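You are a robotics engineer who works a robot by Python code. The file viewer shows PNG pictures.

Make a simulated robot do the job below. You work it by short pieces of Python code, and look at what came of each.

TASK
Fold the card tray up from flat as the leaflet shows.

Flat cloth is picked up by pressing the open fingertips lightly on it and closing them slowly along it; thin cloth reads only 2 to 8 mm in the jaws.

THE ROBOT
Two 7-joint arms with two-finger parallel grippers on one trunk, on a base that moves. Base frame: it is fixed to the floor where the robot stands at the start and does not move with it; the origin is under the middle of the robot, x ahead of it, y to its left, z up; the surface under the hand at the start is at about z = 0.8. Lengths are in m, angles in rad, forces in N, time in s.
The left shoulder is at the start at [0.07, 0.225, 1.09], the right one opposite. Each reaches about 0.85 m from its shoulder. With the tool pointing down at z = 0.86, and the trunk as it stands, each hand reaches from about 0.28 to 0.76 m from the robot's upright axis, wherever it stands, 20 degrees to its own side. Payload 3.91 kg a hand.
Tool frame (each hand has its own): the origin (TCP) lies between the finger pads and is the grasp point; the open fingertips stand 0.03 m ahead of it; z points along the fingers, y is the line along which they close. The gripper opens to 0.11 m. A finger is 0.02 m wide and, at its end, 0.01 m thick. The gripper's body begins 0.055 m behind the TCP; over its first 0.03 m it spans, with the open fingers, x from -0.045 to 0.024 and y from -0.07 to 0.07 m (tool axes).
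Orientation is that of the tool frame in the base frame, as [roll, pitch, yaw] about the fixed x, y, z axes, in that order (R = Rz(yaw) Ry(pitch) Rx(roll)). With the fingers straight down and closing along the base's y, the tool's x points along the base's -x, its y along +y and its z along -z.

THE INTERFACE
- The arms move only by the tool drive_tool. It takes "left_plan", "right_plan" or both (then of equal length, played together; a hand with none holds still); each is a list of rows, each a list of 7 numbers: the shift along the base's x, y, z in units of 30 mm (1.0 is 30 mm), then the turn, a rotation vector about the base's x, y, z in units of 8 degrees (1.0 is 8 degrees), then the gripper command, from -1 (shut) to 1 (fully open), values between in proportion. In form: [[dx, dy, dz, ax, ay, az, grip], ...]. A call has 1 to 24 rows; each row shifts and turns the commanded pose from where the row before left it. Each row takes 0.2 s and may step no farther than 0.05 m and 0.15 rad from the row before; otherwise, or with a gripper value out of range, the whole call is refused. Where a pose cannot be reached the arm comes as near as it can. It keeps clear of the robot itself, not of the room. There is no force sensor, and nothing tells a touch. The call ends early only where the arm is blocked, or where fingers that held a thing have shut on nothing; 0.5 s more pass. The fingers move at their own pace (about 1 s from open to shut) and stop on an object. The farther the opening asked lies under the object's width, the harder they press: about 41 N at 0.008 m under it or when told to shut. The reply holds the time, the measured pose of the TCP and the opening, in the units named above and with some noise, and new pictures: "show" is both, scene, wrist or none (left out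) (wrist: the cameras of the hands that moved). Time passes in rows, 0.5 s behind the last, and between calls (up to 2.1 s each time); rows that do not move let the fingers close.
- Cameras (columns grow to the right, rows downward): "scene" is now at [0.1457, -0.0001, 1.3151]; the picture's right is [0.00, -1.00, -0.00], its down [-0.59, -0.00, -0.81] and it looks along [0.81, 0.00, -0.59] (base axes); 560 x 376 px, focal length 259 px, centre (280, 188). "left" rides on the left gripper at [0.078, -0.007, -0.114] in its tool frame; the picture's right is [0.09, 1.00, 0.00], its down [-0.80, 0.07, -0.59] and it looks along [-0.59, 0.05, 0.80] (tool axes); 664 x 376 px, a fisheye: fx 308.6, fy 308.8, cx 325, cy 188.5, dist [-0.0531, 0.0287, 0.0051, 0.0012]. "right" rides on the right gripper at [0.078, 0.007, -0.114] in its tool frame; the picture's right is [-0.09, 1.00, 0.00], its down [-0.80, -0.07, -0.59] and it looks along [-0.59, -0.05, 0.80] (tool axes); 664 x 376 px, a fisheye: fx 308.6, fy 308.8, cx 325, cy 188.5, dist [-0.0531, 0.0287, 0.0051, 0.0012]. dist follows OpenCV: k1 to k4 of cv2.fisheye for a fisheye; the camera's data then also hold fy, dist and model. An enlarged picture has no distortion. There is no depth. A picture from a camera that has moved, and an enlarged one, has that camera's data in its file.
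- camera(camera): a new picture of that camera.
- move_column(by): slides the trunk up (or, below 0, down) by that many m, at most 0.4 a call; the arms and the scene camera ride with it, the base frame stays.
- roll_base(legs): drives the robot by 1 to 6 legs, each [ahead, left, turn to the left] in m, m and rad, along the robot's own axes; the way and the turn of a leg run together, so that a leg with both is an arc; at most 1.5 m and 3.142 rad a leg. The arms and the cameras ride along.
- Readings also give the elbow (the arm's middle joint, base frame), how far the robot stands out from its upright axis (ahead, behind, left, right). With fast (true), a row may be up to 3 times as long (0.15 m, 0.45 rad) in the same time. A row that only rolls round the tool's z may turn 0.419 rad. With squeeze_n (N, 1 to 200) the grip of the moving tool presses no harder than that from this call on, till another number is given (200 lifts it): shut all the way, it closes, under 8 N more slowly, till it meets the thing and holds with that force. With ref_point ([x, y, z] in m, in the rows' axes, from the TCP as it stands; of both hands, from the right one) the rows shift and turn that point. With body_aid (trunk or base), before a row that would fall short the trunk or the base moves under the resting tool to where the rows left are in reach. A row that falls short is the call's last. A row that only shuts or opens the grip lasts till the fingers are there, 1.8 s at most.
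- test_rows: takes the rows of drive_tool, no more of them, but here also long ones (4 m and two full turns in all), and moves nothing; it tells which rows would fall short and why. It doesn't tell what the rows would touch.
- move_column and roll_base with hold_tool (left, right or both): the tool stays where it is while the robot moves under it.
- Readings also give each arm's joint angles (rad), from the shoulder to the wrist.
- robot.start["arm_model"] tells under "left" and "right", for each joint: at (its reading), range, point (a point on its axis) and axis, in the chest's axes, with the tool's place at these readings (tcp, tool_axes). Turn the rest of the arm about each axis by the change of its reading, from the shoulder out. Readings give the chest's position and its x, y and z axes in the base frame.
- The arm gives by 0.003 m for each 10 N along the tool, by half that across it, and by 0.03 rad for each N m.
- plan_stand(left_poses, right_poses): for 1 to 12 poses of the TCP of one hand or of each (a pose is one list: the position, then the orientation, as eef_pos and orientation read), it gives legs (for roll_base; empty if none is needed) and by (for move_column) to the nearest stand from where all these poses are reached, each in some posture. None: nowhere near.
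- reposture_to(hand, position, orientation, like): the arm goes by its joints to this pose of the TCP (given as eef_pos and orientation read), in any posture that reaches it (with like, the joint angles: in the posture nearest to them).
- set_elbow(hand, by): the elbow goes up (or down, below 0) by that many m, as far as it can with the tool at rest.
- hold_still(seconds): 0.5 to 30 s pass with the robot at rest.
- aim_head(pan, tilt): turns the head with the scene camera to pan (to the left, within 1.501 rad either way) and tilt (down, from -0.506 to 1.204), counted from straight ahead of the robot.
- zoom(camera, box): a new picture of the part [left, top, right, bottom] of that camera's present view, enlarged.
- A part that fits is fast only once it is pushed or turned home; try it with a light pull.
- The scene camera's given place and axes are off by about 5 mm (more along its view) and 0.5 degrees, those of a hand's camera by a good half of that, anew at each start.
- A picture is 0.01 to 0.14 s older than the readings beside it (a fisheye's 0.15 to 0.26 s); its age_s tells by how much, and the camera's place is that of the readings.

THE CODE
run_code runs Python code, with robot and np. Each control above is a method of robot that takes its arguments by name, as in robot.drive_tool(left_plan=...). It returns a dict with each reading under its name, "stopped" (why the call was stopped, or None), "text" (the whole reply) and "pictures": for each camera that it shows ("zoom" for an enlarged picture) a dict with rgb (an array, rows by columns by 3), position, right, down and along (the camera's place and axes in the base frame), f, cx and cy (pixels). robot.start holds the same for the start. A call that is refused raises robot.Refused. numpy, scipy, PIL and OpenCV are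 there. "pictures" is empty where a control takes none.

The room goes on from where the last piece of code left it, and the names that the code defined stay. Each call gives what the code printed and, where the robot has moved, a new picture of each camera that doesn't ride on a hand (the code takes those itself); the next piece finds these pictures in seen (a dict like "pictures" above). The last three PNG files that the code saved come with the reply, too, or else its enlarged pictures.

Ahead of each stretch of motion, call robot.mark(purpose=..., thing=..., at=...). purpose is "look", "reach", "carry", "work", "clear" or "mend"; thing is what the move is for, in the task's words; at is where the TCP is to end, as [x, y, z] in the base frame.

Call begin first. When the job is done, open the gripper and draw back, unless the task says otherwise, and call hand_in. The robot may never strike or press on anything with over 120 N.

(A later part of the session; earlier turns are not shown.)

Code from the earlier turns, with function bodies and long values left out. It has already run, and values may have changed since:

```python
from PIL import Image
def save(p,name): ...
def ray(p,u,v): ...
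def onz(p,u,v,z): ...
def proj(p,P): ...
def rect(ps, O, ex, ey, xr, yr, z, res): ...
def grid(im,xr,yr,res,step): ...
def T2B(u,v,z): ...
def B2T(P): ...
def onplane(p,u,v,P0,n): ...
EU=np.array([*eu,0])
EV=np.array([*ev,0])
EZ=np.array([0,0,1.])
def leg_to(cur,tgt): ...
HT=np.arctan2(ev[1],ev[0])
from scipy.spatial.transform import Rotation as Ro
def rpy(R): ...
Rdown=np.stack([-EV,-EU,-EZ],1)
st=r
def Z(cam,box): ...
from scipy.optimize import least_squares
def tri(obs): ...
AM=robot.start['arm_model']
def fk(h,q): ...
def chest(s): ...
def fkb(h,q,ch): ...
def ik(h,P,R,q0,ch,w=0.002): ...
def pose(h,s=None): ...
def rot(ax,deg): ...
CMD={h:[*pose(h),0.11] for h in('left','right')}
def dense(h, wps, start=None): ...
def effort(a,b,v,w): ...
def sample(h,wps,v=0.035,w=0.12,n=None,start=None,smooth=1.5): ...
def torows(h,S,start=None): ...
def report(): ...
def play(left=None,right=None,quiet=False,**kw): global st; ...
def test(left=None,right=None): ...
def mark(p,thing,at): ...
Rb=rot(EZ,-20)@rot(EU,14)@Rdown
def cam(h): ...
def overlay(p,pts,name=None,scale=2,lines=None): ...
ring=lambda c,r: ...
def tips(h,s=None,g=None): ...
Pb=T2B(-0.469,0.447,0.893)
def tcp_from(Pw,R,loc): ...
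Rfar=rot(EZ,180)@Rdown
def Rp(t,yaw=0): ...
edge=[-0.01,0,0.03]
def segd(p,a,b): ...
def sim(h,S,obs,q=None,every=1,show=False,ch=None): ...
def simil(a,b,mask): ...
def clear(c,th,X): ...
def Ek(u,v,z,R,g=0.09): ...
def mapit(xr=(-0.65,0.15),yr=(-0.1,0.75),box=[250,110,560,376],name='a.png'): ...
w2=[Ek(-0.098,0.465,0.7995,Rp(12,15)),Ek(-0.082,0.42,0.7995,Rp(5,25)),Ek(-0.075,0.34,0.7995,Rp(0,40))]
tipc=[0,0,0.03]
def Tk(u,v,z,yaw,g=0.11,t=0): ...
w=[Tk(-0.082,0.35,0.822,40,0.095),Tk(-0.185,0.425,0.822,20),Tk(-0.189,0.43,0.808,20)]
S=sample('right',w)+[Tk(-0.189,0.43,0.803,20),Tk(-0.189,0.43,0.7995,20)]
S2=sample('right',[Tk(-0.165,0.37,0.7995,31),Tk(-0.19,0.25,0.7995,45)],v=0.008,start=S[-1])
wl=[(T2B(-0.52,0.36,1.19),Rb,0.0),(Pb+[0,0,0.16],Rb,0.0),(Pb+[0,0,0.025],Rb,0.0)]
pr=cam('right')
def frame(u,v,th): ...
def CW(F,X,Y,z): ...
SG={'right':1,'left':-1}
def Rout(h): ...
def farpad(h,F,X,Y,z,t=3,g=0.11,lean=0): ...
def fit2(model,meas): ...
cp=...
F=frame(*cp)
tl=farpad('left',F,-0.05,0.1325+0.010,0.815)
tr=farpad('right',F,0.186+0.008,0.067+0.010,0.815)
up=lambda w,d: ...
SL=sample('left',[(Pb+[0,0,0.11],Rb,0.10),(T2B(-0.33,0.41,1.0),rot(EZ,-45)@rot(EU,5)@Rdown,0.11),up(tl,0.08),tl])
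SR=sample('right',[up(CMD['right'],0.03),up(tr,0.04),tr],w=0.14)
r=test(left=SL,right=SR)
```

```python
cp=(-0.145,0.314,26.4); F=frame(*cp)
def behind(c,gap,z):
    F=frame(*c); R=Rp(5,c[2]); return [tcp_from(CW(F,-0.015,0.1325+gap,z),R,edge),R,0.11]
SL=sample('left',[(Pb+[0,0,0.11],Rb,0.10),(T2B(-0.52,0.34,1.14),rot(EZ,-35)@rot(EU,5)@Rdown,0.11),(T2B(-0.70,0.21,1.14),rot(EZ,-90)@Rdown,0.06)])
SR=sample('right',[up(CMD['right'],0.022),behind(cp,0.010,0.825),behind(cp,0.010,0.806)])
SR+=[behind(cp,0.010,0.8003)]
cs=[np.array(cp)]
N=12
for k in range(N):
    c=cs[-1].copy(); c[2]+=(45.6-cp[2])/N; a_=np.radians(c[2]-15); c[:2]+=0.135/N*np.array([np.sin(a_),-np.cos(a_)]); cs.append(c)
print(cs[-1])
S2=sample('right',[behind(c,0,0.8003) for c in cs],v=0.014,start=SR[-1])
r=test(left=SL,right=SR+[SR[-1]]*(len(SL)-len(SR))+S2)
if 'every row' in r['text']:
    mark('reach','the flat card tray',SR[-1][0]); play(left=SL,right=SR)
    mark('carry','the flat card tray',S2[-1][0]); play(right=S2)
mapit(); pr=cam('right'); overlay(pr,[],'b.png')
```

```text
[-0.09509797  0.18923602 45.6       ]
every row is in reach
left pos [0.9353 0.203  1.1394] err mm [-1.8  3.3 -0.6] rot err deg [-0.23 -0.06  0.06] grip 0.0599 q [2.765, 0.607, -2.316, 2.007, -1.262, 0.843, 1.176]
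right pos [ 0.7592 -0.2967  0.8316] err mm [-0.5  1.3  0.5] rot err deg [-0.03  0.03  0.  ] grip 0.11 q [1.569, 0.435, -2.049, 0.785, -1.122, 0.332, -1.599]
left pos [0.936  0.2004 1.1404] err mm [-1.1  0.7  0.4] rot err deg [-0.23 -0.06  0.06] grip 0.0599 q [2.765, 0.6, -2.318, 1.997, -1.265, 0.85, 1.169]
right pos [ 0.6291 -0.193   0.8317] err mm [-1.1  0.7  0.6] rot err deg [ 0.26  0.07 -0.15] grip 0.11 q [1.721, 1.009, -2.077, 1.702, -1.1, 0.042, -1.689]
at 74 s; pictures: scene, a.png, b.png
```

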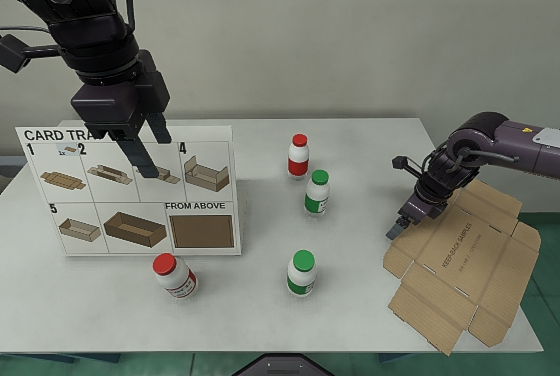

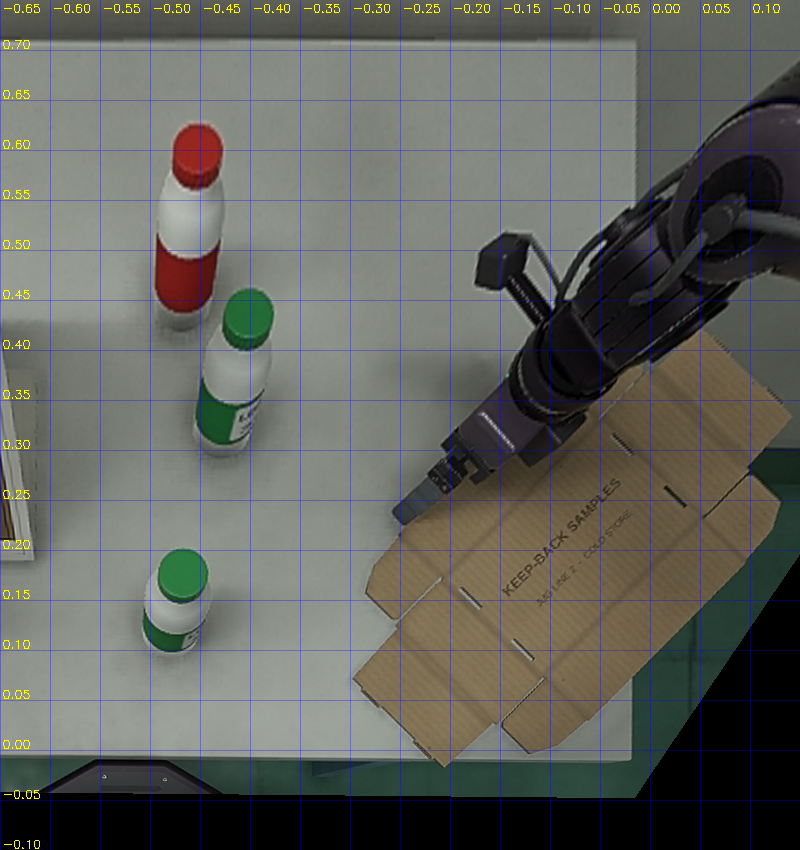

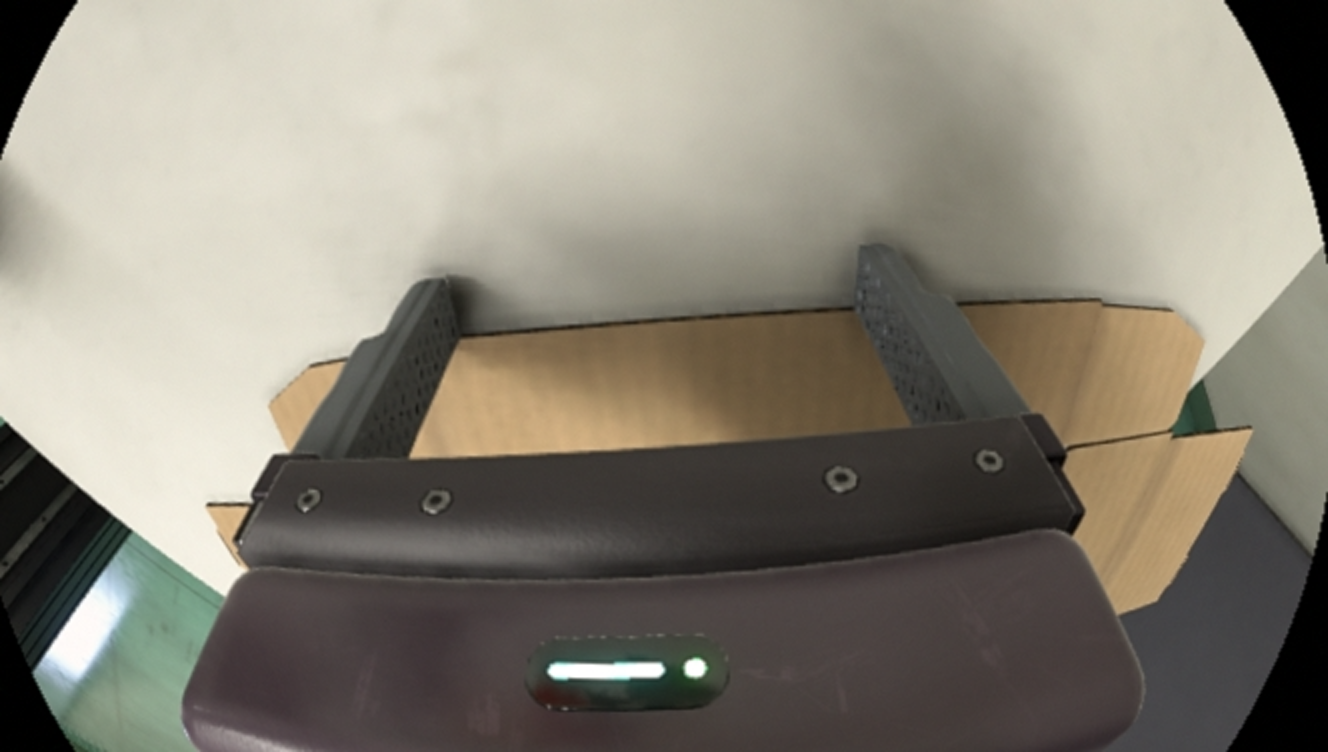

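```python
cp=(-0.085,0.201,45.2); F=frame(*cp)
def Rfarc(): return np.array([[0,1.,0],[1,0,0],[0,0,-1]])   # tool x=+Y (camera far), y=+X
def endpad(h,F,X,Y,z,t=8,g=0.11,lean=0):
    # outer finger's pad edge at (s*X,Y,z); t>0: outer finger lower, body leans outward
    s=SG[h]; R=F[1]@rot([0,1,0],s*t)@rot([1,0,0],lean)@Rfarc()
    return [tcp_from(CW(F,s*X,Y,z),R,[0,s*g/2,0.03]),R,g]
SR=sample('right',[up(behind(cp,0.004,0.8003),0.03)[:1]+CMD['right'][1:],endpad('right',F,0.262,0,0.825),endpad('right',F,0.262,0,0.796)])
SR=sample('right',[[CMD['right'][0]+F[1]@np.array([0,0.004,0.03]),CMD['right'][1],0.11],endpad('right',F,0.264,0,0.825),endpad('right',F,0.264,0,0.796)])
S2=sample('right',[endpad('right',F,0.245-0.100,0,0.796)],v=0.018,start=SR[-1])
print(B2T(CW(F,0.145,0,0)))
r=test(right=SR+S2)
if 'every row' in r['text']:
    mark('reach','the flat card tray',SR[-1][0]); play(right=SR)
    pr_e=cam('right'); overlay(pr_e,[],'c.png')
    mark('carry','the flat card tray',S2[-1][0]); play(right=S2)
mapit(); pr=cam('right'); overlay(pr,[],'b.png')
```

```text
[0.01717196 0.30388776 0.        ]
right hand would fall short: row 10, 11 (row 10: joint 3 at its end (1 is at the shoulder); short by 0.025 m and 0.017 rad; another posture of the arm reaches the last pose; with body_aid the robot looks for a place from which the rows are in reach)
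at 74 s; pictures: scene, a.png, b.png
```

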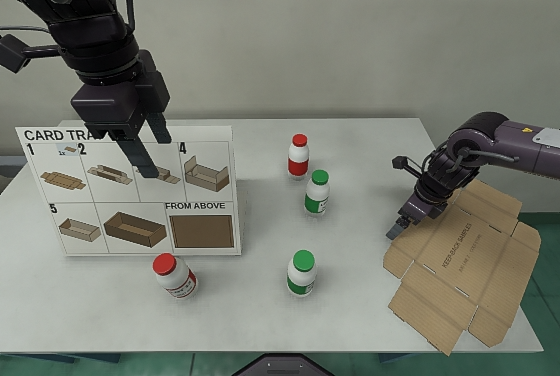

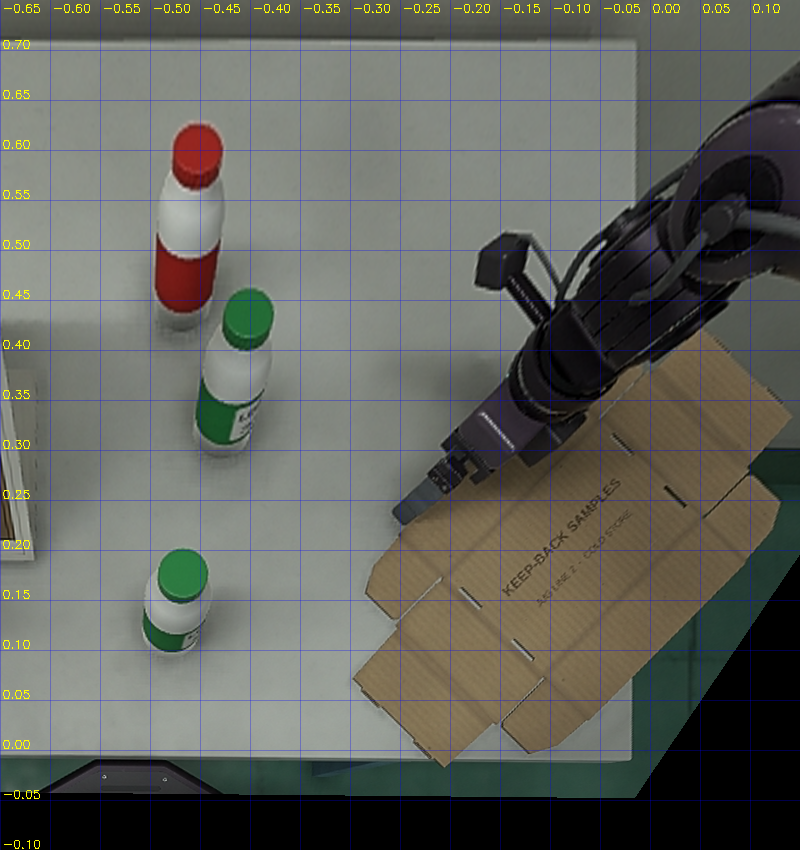

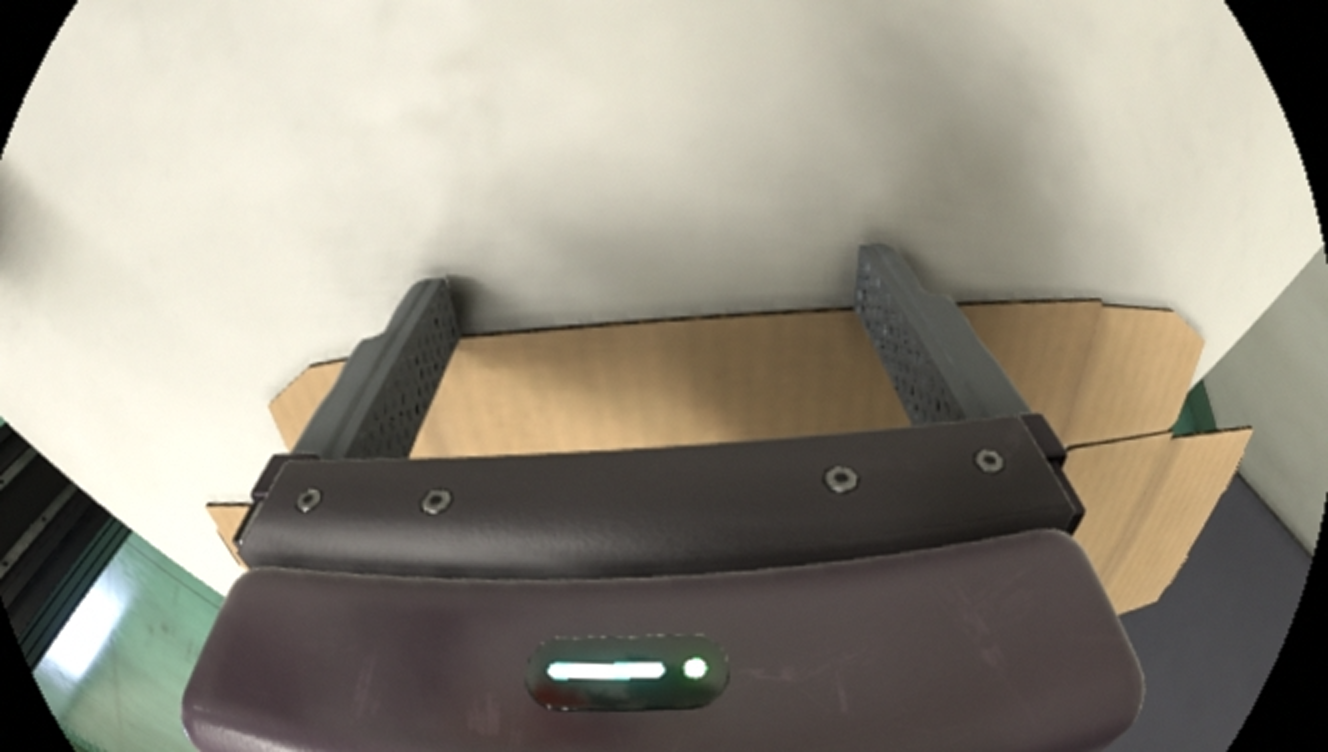

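```python
Fn=(np.zeros(3),np.array([[0,1,0],[-1,0,0],[0,0,1.]]))  # X=-y, Y=+x
def nearpad(h,F,X,Y,z,t=3,g=0.11,lean=0):
    R=F[1]@rot([1,0,0],t)@rot([0,1,0],SG[h]*lean)@Rout(h)
    return [tcp_from(CW(F,X,Y,z),R,[0,SG[h]*g/2,0.03]),R,g]
rg=np.array(AM['right']['range'])
def bestik(h,w,ch,q0):
    def f(q):
        p,Rq,_=fkb(h,q,ch); x=(q-rg.mean(1))/(rg[:,1]-rg[:,0])*2
        return np.r_[p-w[0],0.2*Ro.from_matrix(Rq@w[1].T).as_rotvec(),0.004*x**4]
    s=least_squares(f,q0,bounds=(rg[:,0],rg[:,1]),xtol=1e-4,ftol=1e-4,max_nfev=40)
    return s.x,np.linalg.norm(s.fun[:6]),np.min(np.minimum(s.x-rg[:,0],rg[:,1]-s.x))
for zc_ in(1.05,1.19,1.27):
  for d in(0.44,0.50,0.56):
    Fq=(np.array([d,0,0]),Fn[1]); ch=(np.array([0.004,0,zc_]),np.eye(3))
    W=[farpad('right',Fq,0.06,0.14,0.80,3),farpad('right',Fq,0.06,0.10,0.85,25,0.06),farpad('right',Fq,0.06,0.03,0.84,10,0.06),nearpad('right',Fq,0.10,-0.135,0.79,35,0.06),nearpad('right',Fq,0.06,-0.03,0.84,0,0.06),
       farpad('right',Fq,0.04,0.02,0.80,0,0.04,25),farpad('right',Fq,0.0,0.02,0.80,0,0.04,10),endpad('right',Fq,0.25,0,0.79,35),endpad('right',Fq,0.11,0,0.86,20),endpad('right',Fq,0.12,0,0.81,0,0.01),endpad('right',Fq,0.08,0,0.92,0,0.01)]
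    out=[bestik('right',w,ch,np.array([1.9,0.6,-2.1,1.6,-1.2,0.3,0.])) for w in W]
    print(zc_,d,' '.join('%.2f%s'%(m,'!' if e>0.002 else ' ') for q,e,m in out),'| j6',' '.join('%.1f'%q[5] for q,e,m in out))
```

```text
1.05 0.44 0.32  0.00! 0.34  0.00! 0.35  0.45  0.42  0.34  0.40  0.32  0.31  | j6 0.6 1.4 0.8 -0.2 0.5 0.3 0.4 0.5 0.5 0.4 0.7
1.05 0.5 0.28  0.00! 0.31  0.00  0.33  0.46  0.40  0.37  0.40  0.31  0.30  | j6 0.7 1.3 0.8 -0.3 0.6 0.4 0.4 0.6 0.6 0.5 0.8
1.05 0.56 0.00! 0.00! 0.16  0.19  0.31  0.45  0.38  0.39  0.39  0.29  0.26  | j6 1.1 1.3 1.0 -0.4 0.7 0.5 0.5 0.7 0.7 0.5 0.9
1.19 0.44 0.33  0.03  0.34  0.14  0.36  0.50  0.42  0.50  0.44  0.34  0.35  | j6 0.3 1.1 0.4 -0.8 0.2 -0.0 0.0 0.3 0.2 0.0 0.4
1.19 0.5 0.28  0.00! 0.32  0.24  0.34  0.50  0.41  0.49  0.44  0.33  0.33  | j6 0.4 1.2 0.5 -0.9 0.2 0.1 0.1 0.4 0.3 0.1 0.4
1.19 0.56 0.00! 0.00! 0.27  0.31  0.32  0.49  0.39  0.48  0.43  0.32  0.31  | j6 0.9 1.1 0.7 -0.9 0.3 0.3 0.2 0.6 0.4 0.2 0.5
1.27 0.44 0.33  0.00  0.34  0.34  0.35  0.55  0.43  0.58  0.47  0.35  0.35  | j6 0.1 1.1 0.2 -1.3 -0.0 -0.1 -0.1 0.3 -0.0 -0.1 0.1
1.27 0.5 0.30  0.00! 0.31  0.42  0.35  0.54  0.42  0.55  0.46  0.35  0.34  | j6 0.3 1.1 0.4 -1.2 0.1 0.0 -0.0 0.4 0.1 -0.0 0.2
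1.27 0.56 0.00! 0.00! 0.27  0.56  0.32  0.52  0.40  0.53  0.45  0.34  0.32  | j6 0.8 1.0 0.6 -1.1 0.2 0.2 0.1 0.5 0.2 0.1 0.3
at 74 s; pictures: none, as the robot has not moved
```

```python
cur=st['robot x, y, heading']
m1=T2B(-0.20,-0.37,0); goal=[0.030,-0.124,0.0]
L1=leg_to(cur,[m1[0],m1[1],HT+0.05]); L2=leg_to([m1[0],m1[1],HT+0.05],goal)
c=np.array(cur,float)
for L in(L1,L2):
    ds=[]
    for k in range(50):
        c[2]+=L[2]/100; c[:2]+=rot(EZ,np.degrees(c[2]))[:2,:2]@np.array(L[:2])/50; c[2]+=L[2]/100
        ds.append(np.linalg.norm(c[:2]-T2B(-0.08,0.057,0)[:2]))
    print(np.round(L,3),min(ds),c)
SR=sample('right',[[CMD['right'][0]+F[1]@np.array([0,0.004,0.03]),CMD['right'][1],0.11],[T2B(-0.15,0.25,0.98),rot(EZ,-45)@Rfar,0.10]])
r=test(right=SR)
if 'every row' in r['text']:
    mark('clear','the flat card tray',SR[-1][0]); play(right=SR)
    mark('reach','the flat card tray',[0.49,-0.49,0.98])
    st=robot.roll_base(legs=[[float(x) for x in L1],[float(x) for x in L2]]); print(st['text'])
    for h in CMD: CMD[h]=[*pose(h),CMD[h][2]]
```

```text
[-0.168 -0.312  0.06 ] 0.4367481655054433 [ 0.17401908  0.26428755 -0.74587014]
[ 0.008 -0.424  0.746] 0.3570407646238034 [ 2.99986442e-02 -1.24003607e-01 -1.37910516e-15]
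every row is in reach
left pos [0.9358 0.2003 1.1405] err mm [-1.3  0.6  0.5] rot err deg [-0.23 -0.06  0.06] grip 0.0599 q [2.761, 0.602, -2.318, 2.0, -1.262, 0.845, 1.175]
right pos [ 0.5716 -0.2127  0.9807] err mm [-0.5  1.   0.7] rot err deg [ 0.17 -0.04 -0.16] grip 0.1002 q [2.215, 1.107, -2.211, 1.785, -1.461, 0.255, -0.187]
time_s: 82.6
left_eef_pos: [0.4474, 0.0681, 1.1406]
left_orientation: [3.138, 0.002, 1.601]
left_grip_width: 0.0599
left_joint angles: [2.761, 0.602, -2.318, 2.0, -1.26, 0.845, 1.175]
left_elbow: [0.2075, 0.262, 1.4212]
right_eef_pos: [0.5041, -0.48, 0.9805]
right_orientation: [3.14, 0.001, -0.757]
right_grip_width: 0.1002
right_joint angles: [2.215, 1.108, -2.211, 1.784, -1.461, 0.253, -0.192]
right_elbow: [0.244, -0.6083, 1.2714]
trunk travel left (down, up): [-0.685, 0.255]
robot x, y, heading: [0.0367, -0.1228, 0.017]
stands out: [0.534, 0.265, 0.458, 0.564]
chest position: [0.0412, -0.1255, 1.1895]
chest axes: [[0.9998, 0.0205, -0.0035], [-0.0205, 0.9998, 0.0014], [0.0035, -0.0013, 1.0]]
head pan, tilt: [-0.002, 0.902]
at 83 s; pictures: scene
```

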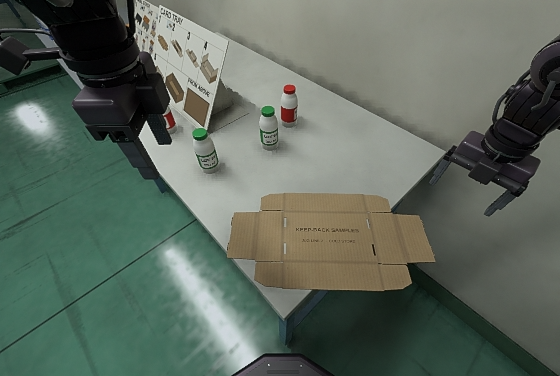

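```python
FW=frame(-0.156,0.130,45.6)
def rmap(ps,F,xr,yr,z=0.8035,res=0.0006,step=0.05,name='a.png'):
    im=grid(rect(ps,F[0],F[1][:2,0],F[1][:2,1],xr,yr,z,res),xr,yr,res,step); Image.fromarray(im).save(name)
zs=Z('scene',[215,170,445,325]); pl=cam('left'); pr=cam('right')
rmap([zs],FW,(-0.3,0.4),(-0.22,0.16),name='a.png')
rmap([pl],FW,(-0.3,0.4),(-0.22,0.16),name='b.png')
rmap([pr],FW,(-0.3,0.4),(-0.22,0.16),name='c.png')
```

```text
at 83 s; pictures: a.png, b.png, c.png
```

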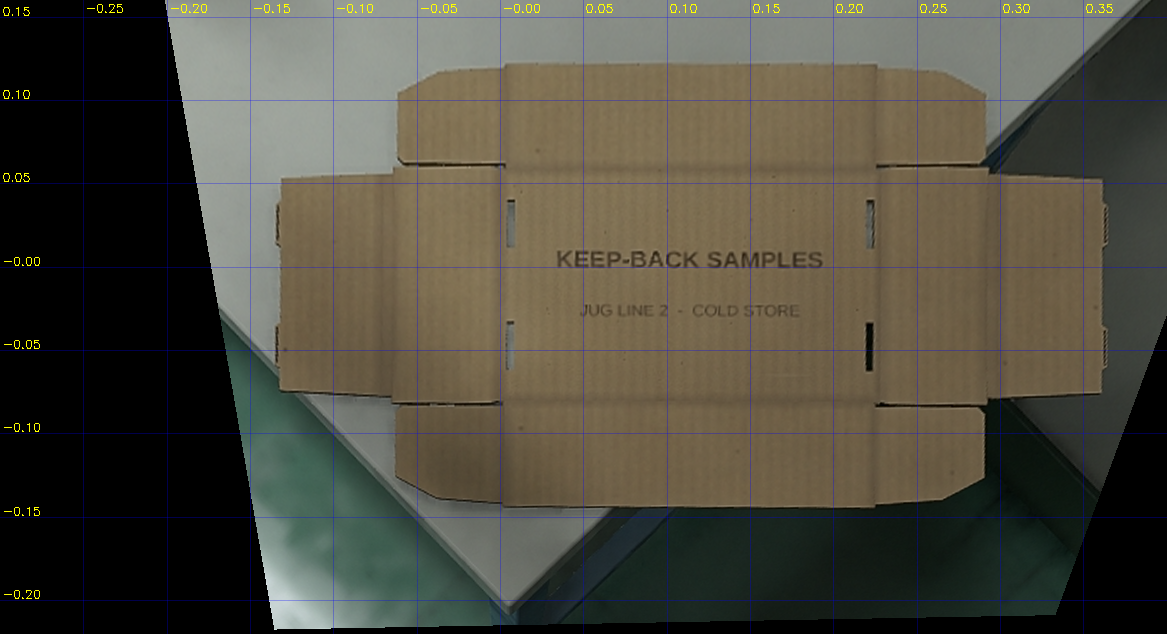

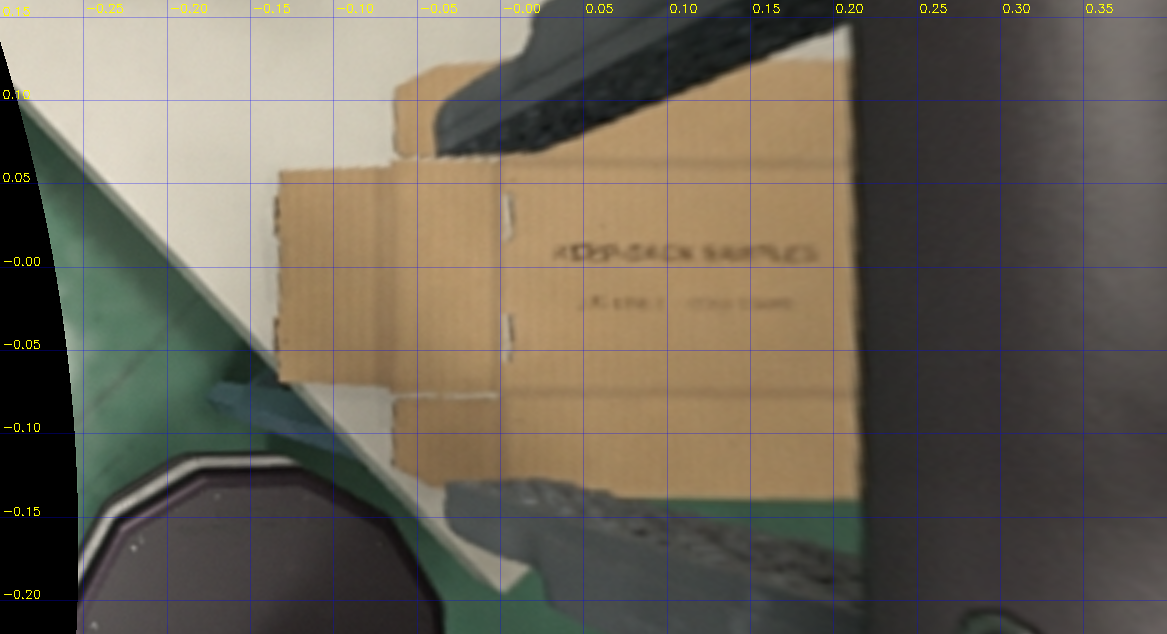

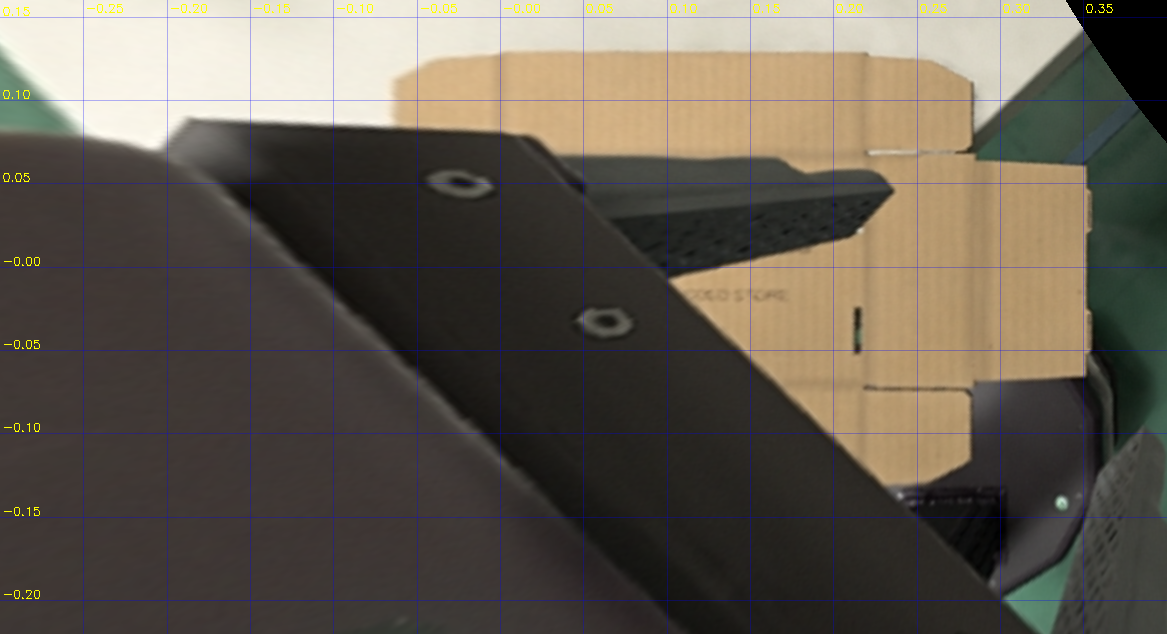

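```python
def sub(F,X,Y,th=0): return (CW(F,X,Y,0),F[1]@rot(EZ,th))
def tool(F,X,Y,z,R,g,loc=tipc): 
    Rw=F[1]@R; return [tcp_from(CW(F,X,Y,z),Rw,loc),Rw,g]
Rq=rot([0,1,0],-4)@Rout('right')
SR=sample('right',[tool(FW,0.372,-0.003,0.85,Rq,0.07,edge),tool(FW,0.368,-0.003,0.7985,Rq,0.07,edge)])
S2=sample('right',[tool(FW,0.2485,-0.003,0.8003,Rq,0.07,edge)],v=0.018,start=SR[-1])
SL=sample('left',[tool(FW,-0.09,-0.003,0.83,Rfarc(),0.11)],n=len(SR)+len(S2))
w3=[tool(FW,0.255,-0.01,0.84,Rq,0.07,edge),nearpad('right',FW,0.097,-0.15,0.83,35,0.06),nearpad('right',FW,0.097,-0.128,0.783,35,0.06),nearpad('right',FW,0.097,-0.11,0.84,30,0.06),nearpad('right',FW,0.097,-0.04,0.845,0,0.06)]
print(len(SR),len(S2))
r=test(right=SR+S2,left=SL)
r2=test(right=[SR[-1],S2[-1]]+w3,left=[SL[len(SR)],tool(FW,-0.09,-0.003,0.80,Rfarc(),0.11)])
if 'every row' in r['text']:
    mark('reach','the flat card tray',SR[-1][0]); play(right=SR,left=SL[:len(SR)],quiet=True)
    mark('carry','the flat card tray',S2[-1][0]); play(right=S2,left=SL[len(SR):])
def look(F=FW,xr=(-0.3,0.3),yr=(-0.2,0.16)):
    global zs,pl,pr
    zs=Z('scene',[165,170,395,325]); pl=cam('left'); pr=cam('right')
    rmap([zs],F,xr,yr,name='a.png'); rmap([pl],F,xr,yr,name='b.png'); rmap([pr],F,xr,yr,name='c.png')
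look()
```

```text
10 9
every row is in reach
right hand would fall short: row 4 (row 4: the arm would meet the robot's body; short by 0.007 m and 0.017 rad; another posture of the arm reaches the last pose; with body_aid the robot looks for a place from which the rows are in reach)
left pos [ 0.4893 -0.0317  0.8611] err mm [-0.1  2.   1.1] rot err deg [-0.44  0.23  0.17] grip 0.1081 q [1.911, 0.344, -2.213, 1.792, -0.99, 0.204, -0.183]
right pos [ 0.4892 -0.3787  0.8314] err mm [-0.2  1.4  0.5] rot err deg [ 0.1  -0.15  0.17] grip 0.0698 q [1.728, 0.883, -2.087, 1.838, -1.22, -0.051, 0.948]
at 89 s; pictures: scene, a.png, b.png, c.png
```

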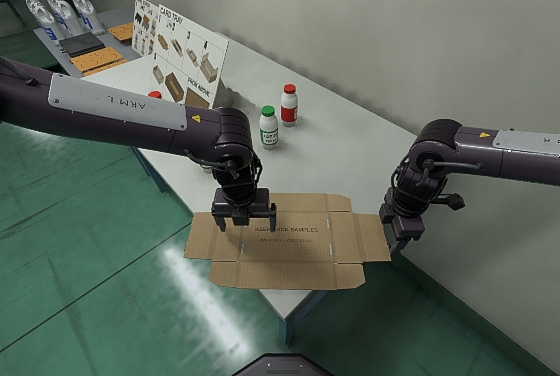

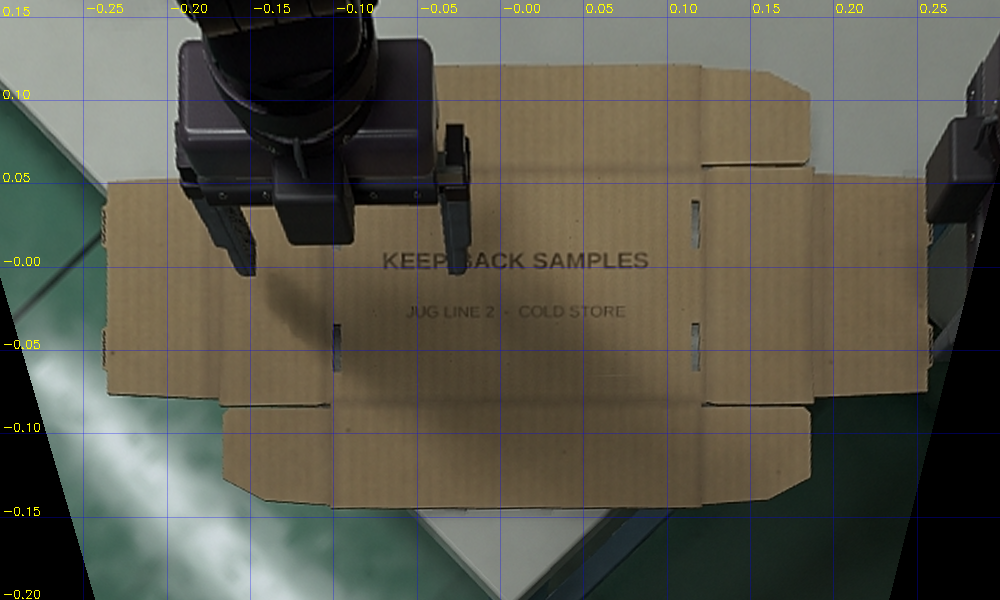

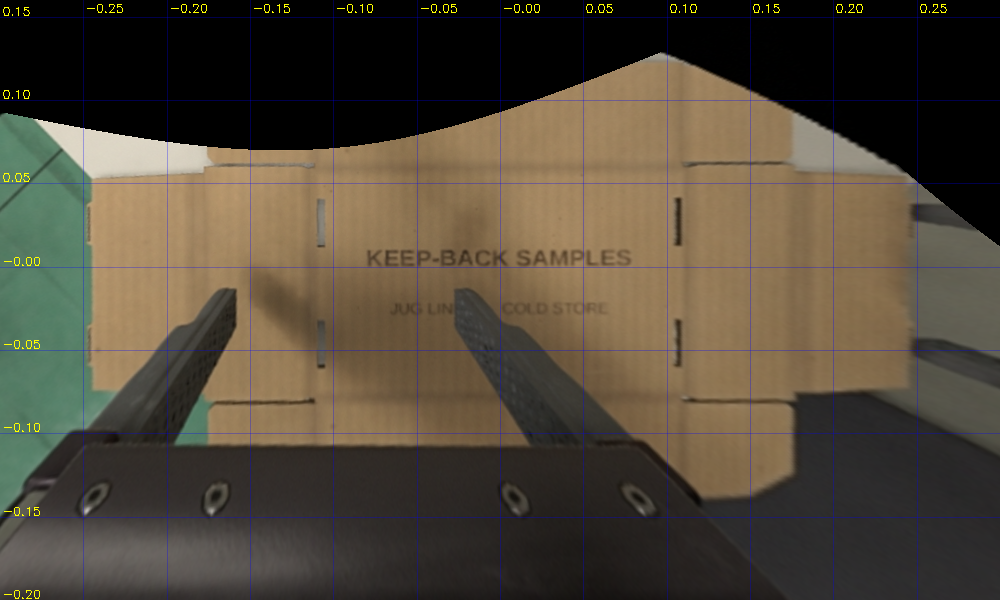

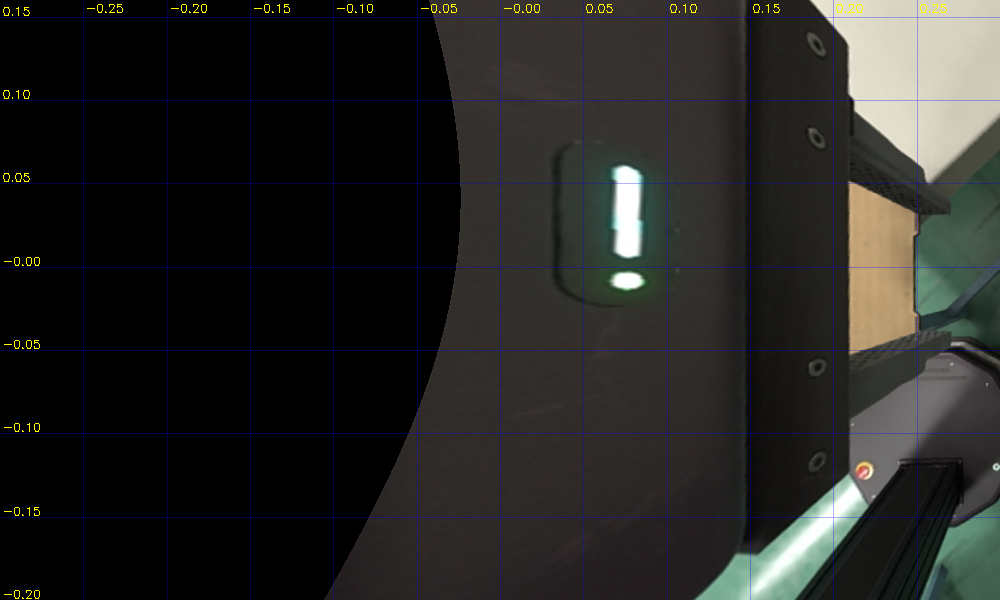

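```python
def corr(name,p,full=None):
    p=dict(p)
    if name=='left':
        R=pose('left')[1]; p['position']=np.array(p['position'])+R@(0.0034*np.array([0.09,1,0])-0.0029*np.array([-0.8,0.07,-0.59]))
    if name=='scene': p['position']=np.array(p['position'])+FW[1]@np.array([-0.007,0.008,0])
    return p
def cam(h): return corr(h,robot.camera(camera=h)['pictures'][h])
def Z(c,box): return corr(c,robot.zoom(camera=c,box=[float(b) for b in box])['pictures']['zoom'])
FC=sub(FW,0.003,-0.004)
HOLDL=tool(FC,-0.085,0.0,0.799,Rfarc(),0.11)
SL=sample('left',[up(HOLDL,0.008)],v=0.012)+[up(HOLDL,0.004),HOLDL]
w3=[tool(FW,0.255,-0.01,0.83,Rq,0.07,edge),nearpad('right',FC,0.10,-0.148,0.825,28,0.06),nearpad('right',FC,0.098,-0.148,0.786,28,0.06),nearpad('right',FC,0.098,-0.131,0.786,28,0.06)]
SR=sample('right',w3)
def arcn(phi,r,t): return nearpad('right',FC,0.098,-0.0695-r*np.cos(np.radians(phi)),0.803+r*np.sin(np.radians(phi)),t,0.06)
A1=[arcn(-12,0.056,28),arcn(5,0.053,28),arcn(25,0.051,28),arcn(45,0.05,24),arcn(65,0.05,16),arcn(85,0.05,6),arcn(110,0.05,0)]
S2=sample('right',A1,v=0.008,start=SR[-1])
r=test(right=SR+S2,left=SL)
if 'every row' in r['text']:
    mark('reach','the near long wall of the card tray',SR[-1][0]); play(right=SR,left=SL)
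def views(box=[165,160,395,315]):
    global zs,pl,pr
    zs=Z('scene',box); pl=cam('left'); pr=cam('right')
    overlay(zs,[],'a.png'); overlay(pl,[],'b.png'); overlay(pr,[],'c.png')
views()
```

```text
every row is in reach
left pos [ 0.4876 -0.041   0.8324] err mm [-0.8  0.7  3.4] rot err deg [0.02 0.11 0.17] grip 0.1079 q [1.84, 0.295, -2.229, 1.737, -0.962, 0.164, -0.182]
right pos [ 0.3709 -0.2241  0.8252] err mm [ 1.1  0.6 -1.4] rot err deg [ 0.06 -0.11 -0.07] grip 0.0598 q [1.681, 0.325, -2.227, 2.337, -1.244, -0.789, 2.023]
at 91 s; pictures: scene, a.png, b.png, c.png
```

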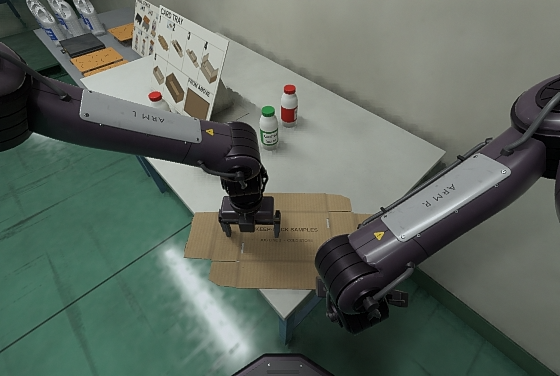

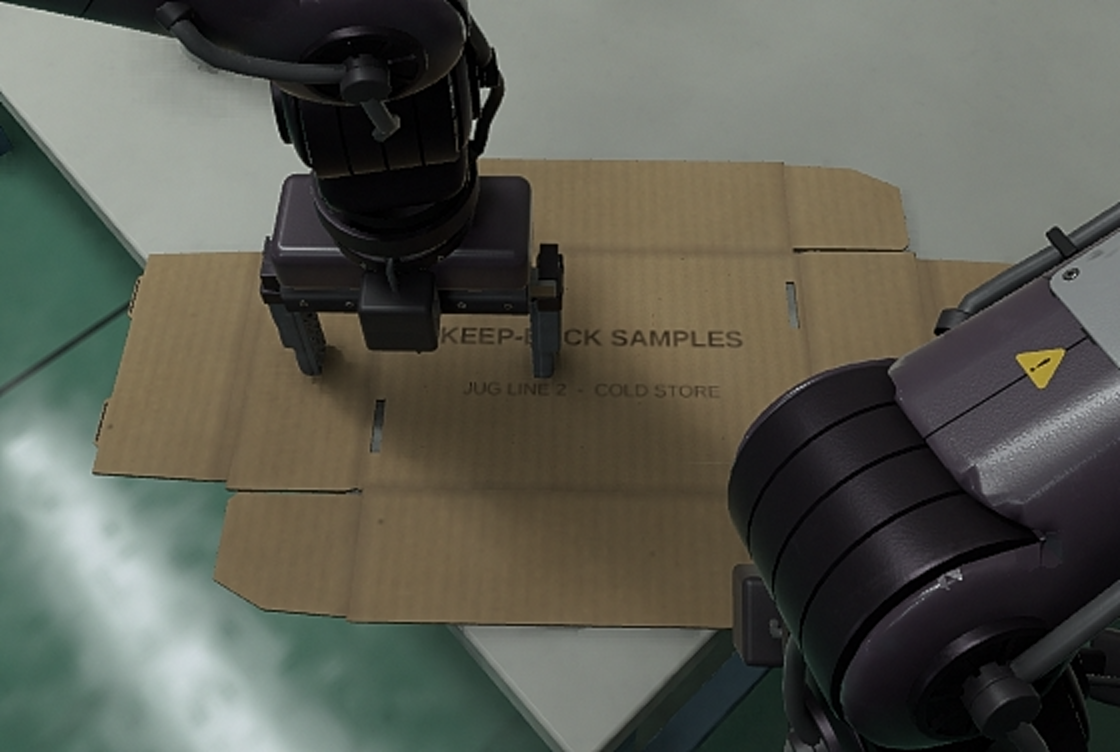

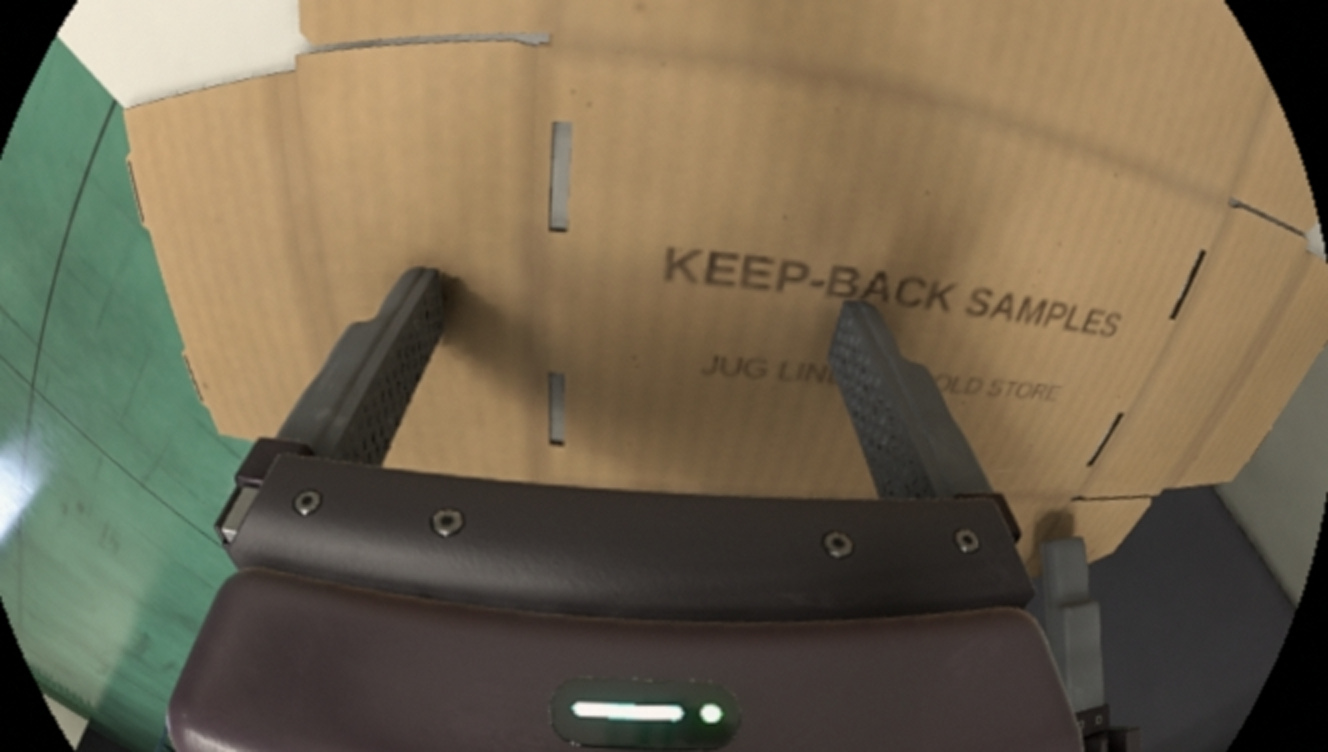

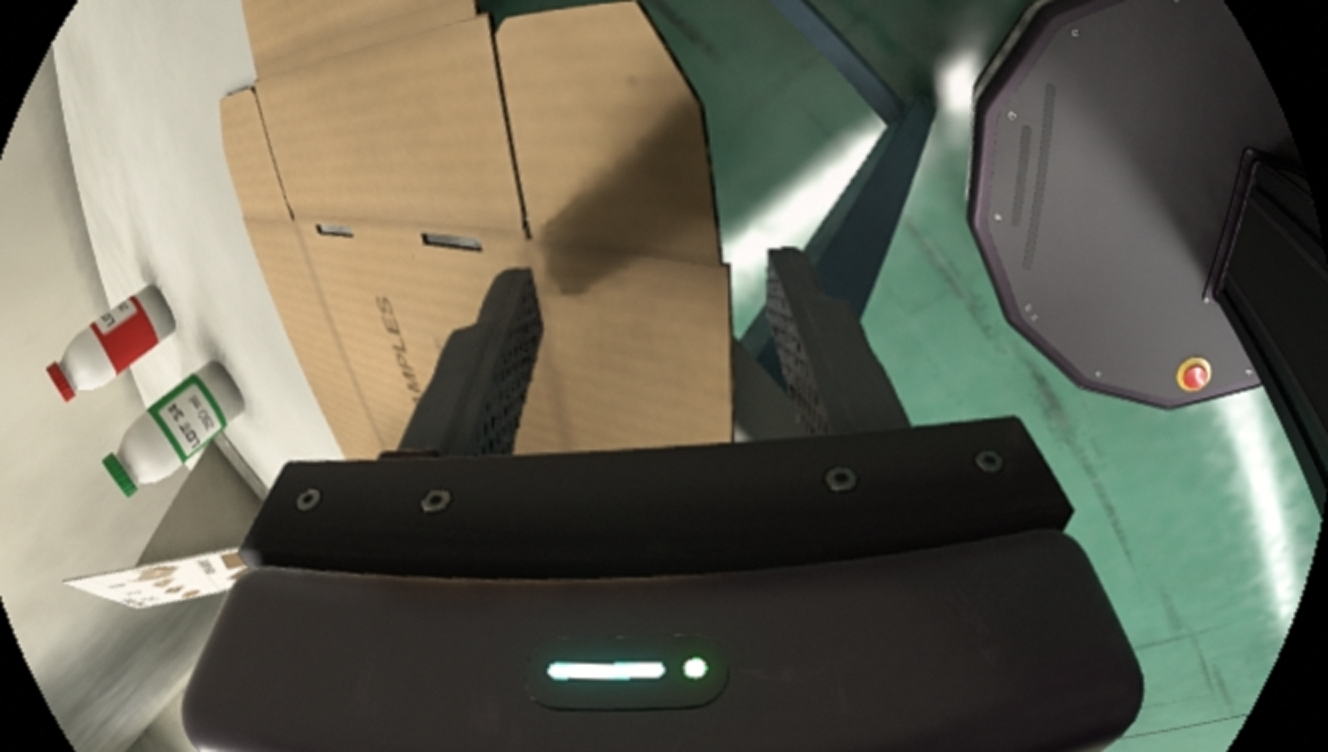

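```python
A1=[nearpad('right',FC,0.098,-0.124,0.786,28,0.06),nearpad('right',FC,0.098,-0.1215,0.799,28,0.06),arcn(11.5,0.048,28),arcn(28,0.048,28),arcn(47,0.05,24),arcn(66,0.05,16),arcn(87,0.05,6),arcn(110,0.05,0)]
S2=sample('right',A1,v=0.009)
HOLDL=tool(FC,-0.085,0.0,0.797,Rfarc(),0.11)
mark('work','the near long wall of the card tray',S2[-1][0]); play(right=S2,left=[HOLDL])
views()
```

```text
left pos [ 0.4905 -0.0411  0.8331] err mm [2.1 0.6 6.1] rot err deg [ 0.04 -0.29  0.86] grip 0.108 q [1.836, 0.293, -2.227, 1.731, -0.962, 0.157, -0.173]
right pos [ 0.4643 -0.2241  0.8804] err mm [-1.7  0.6  0.4] rot err deg [-0.    0.21  0.22] grip 0.0605 q [1.824, 0.524, -2.023, 1.922, -1.197, 0.098, 1.382]
at 95 s; pictures: scene, a.png, b.png, c.png
```

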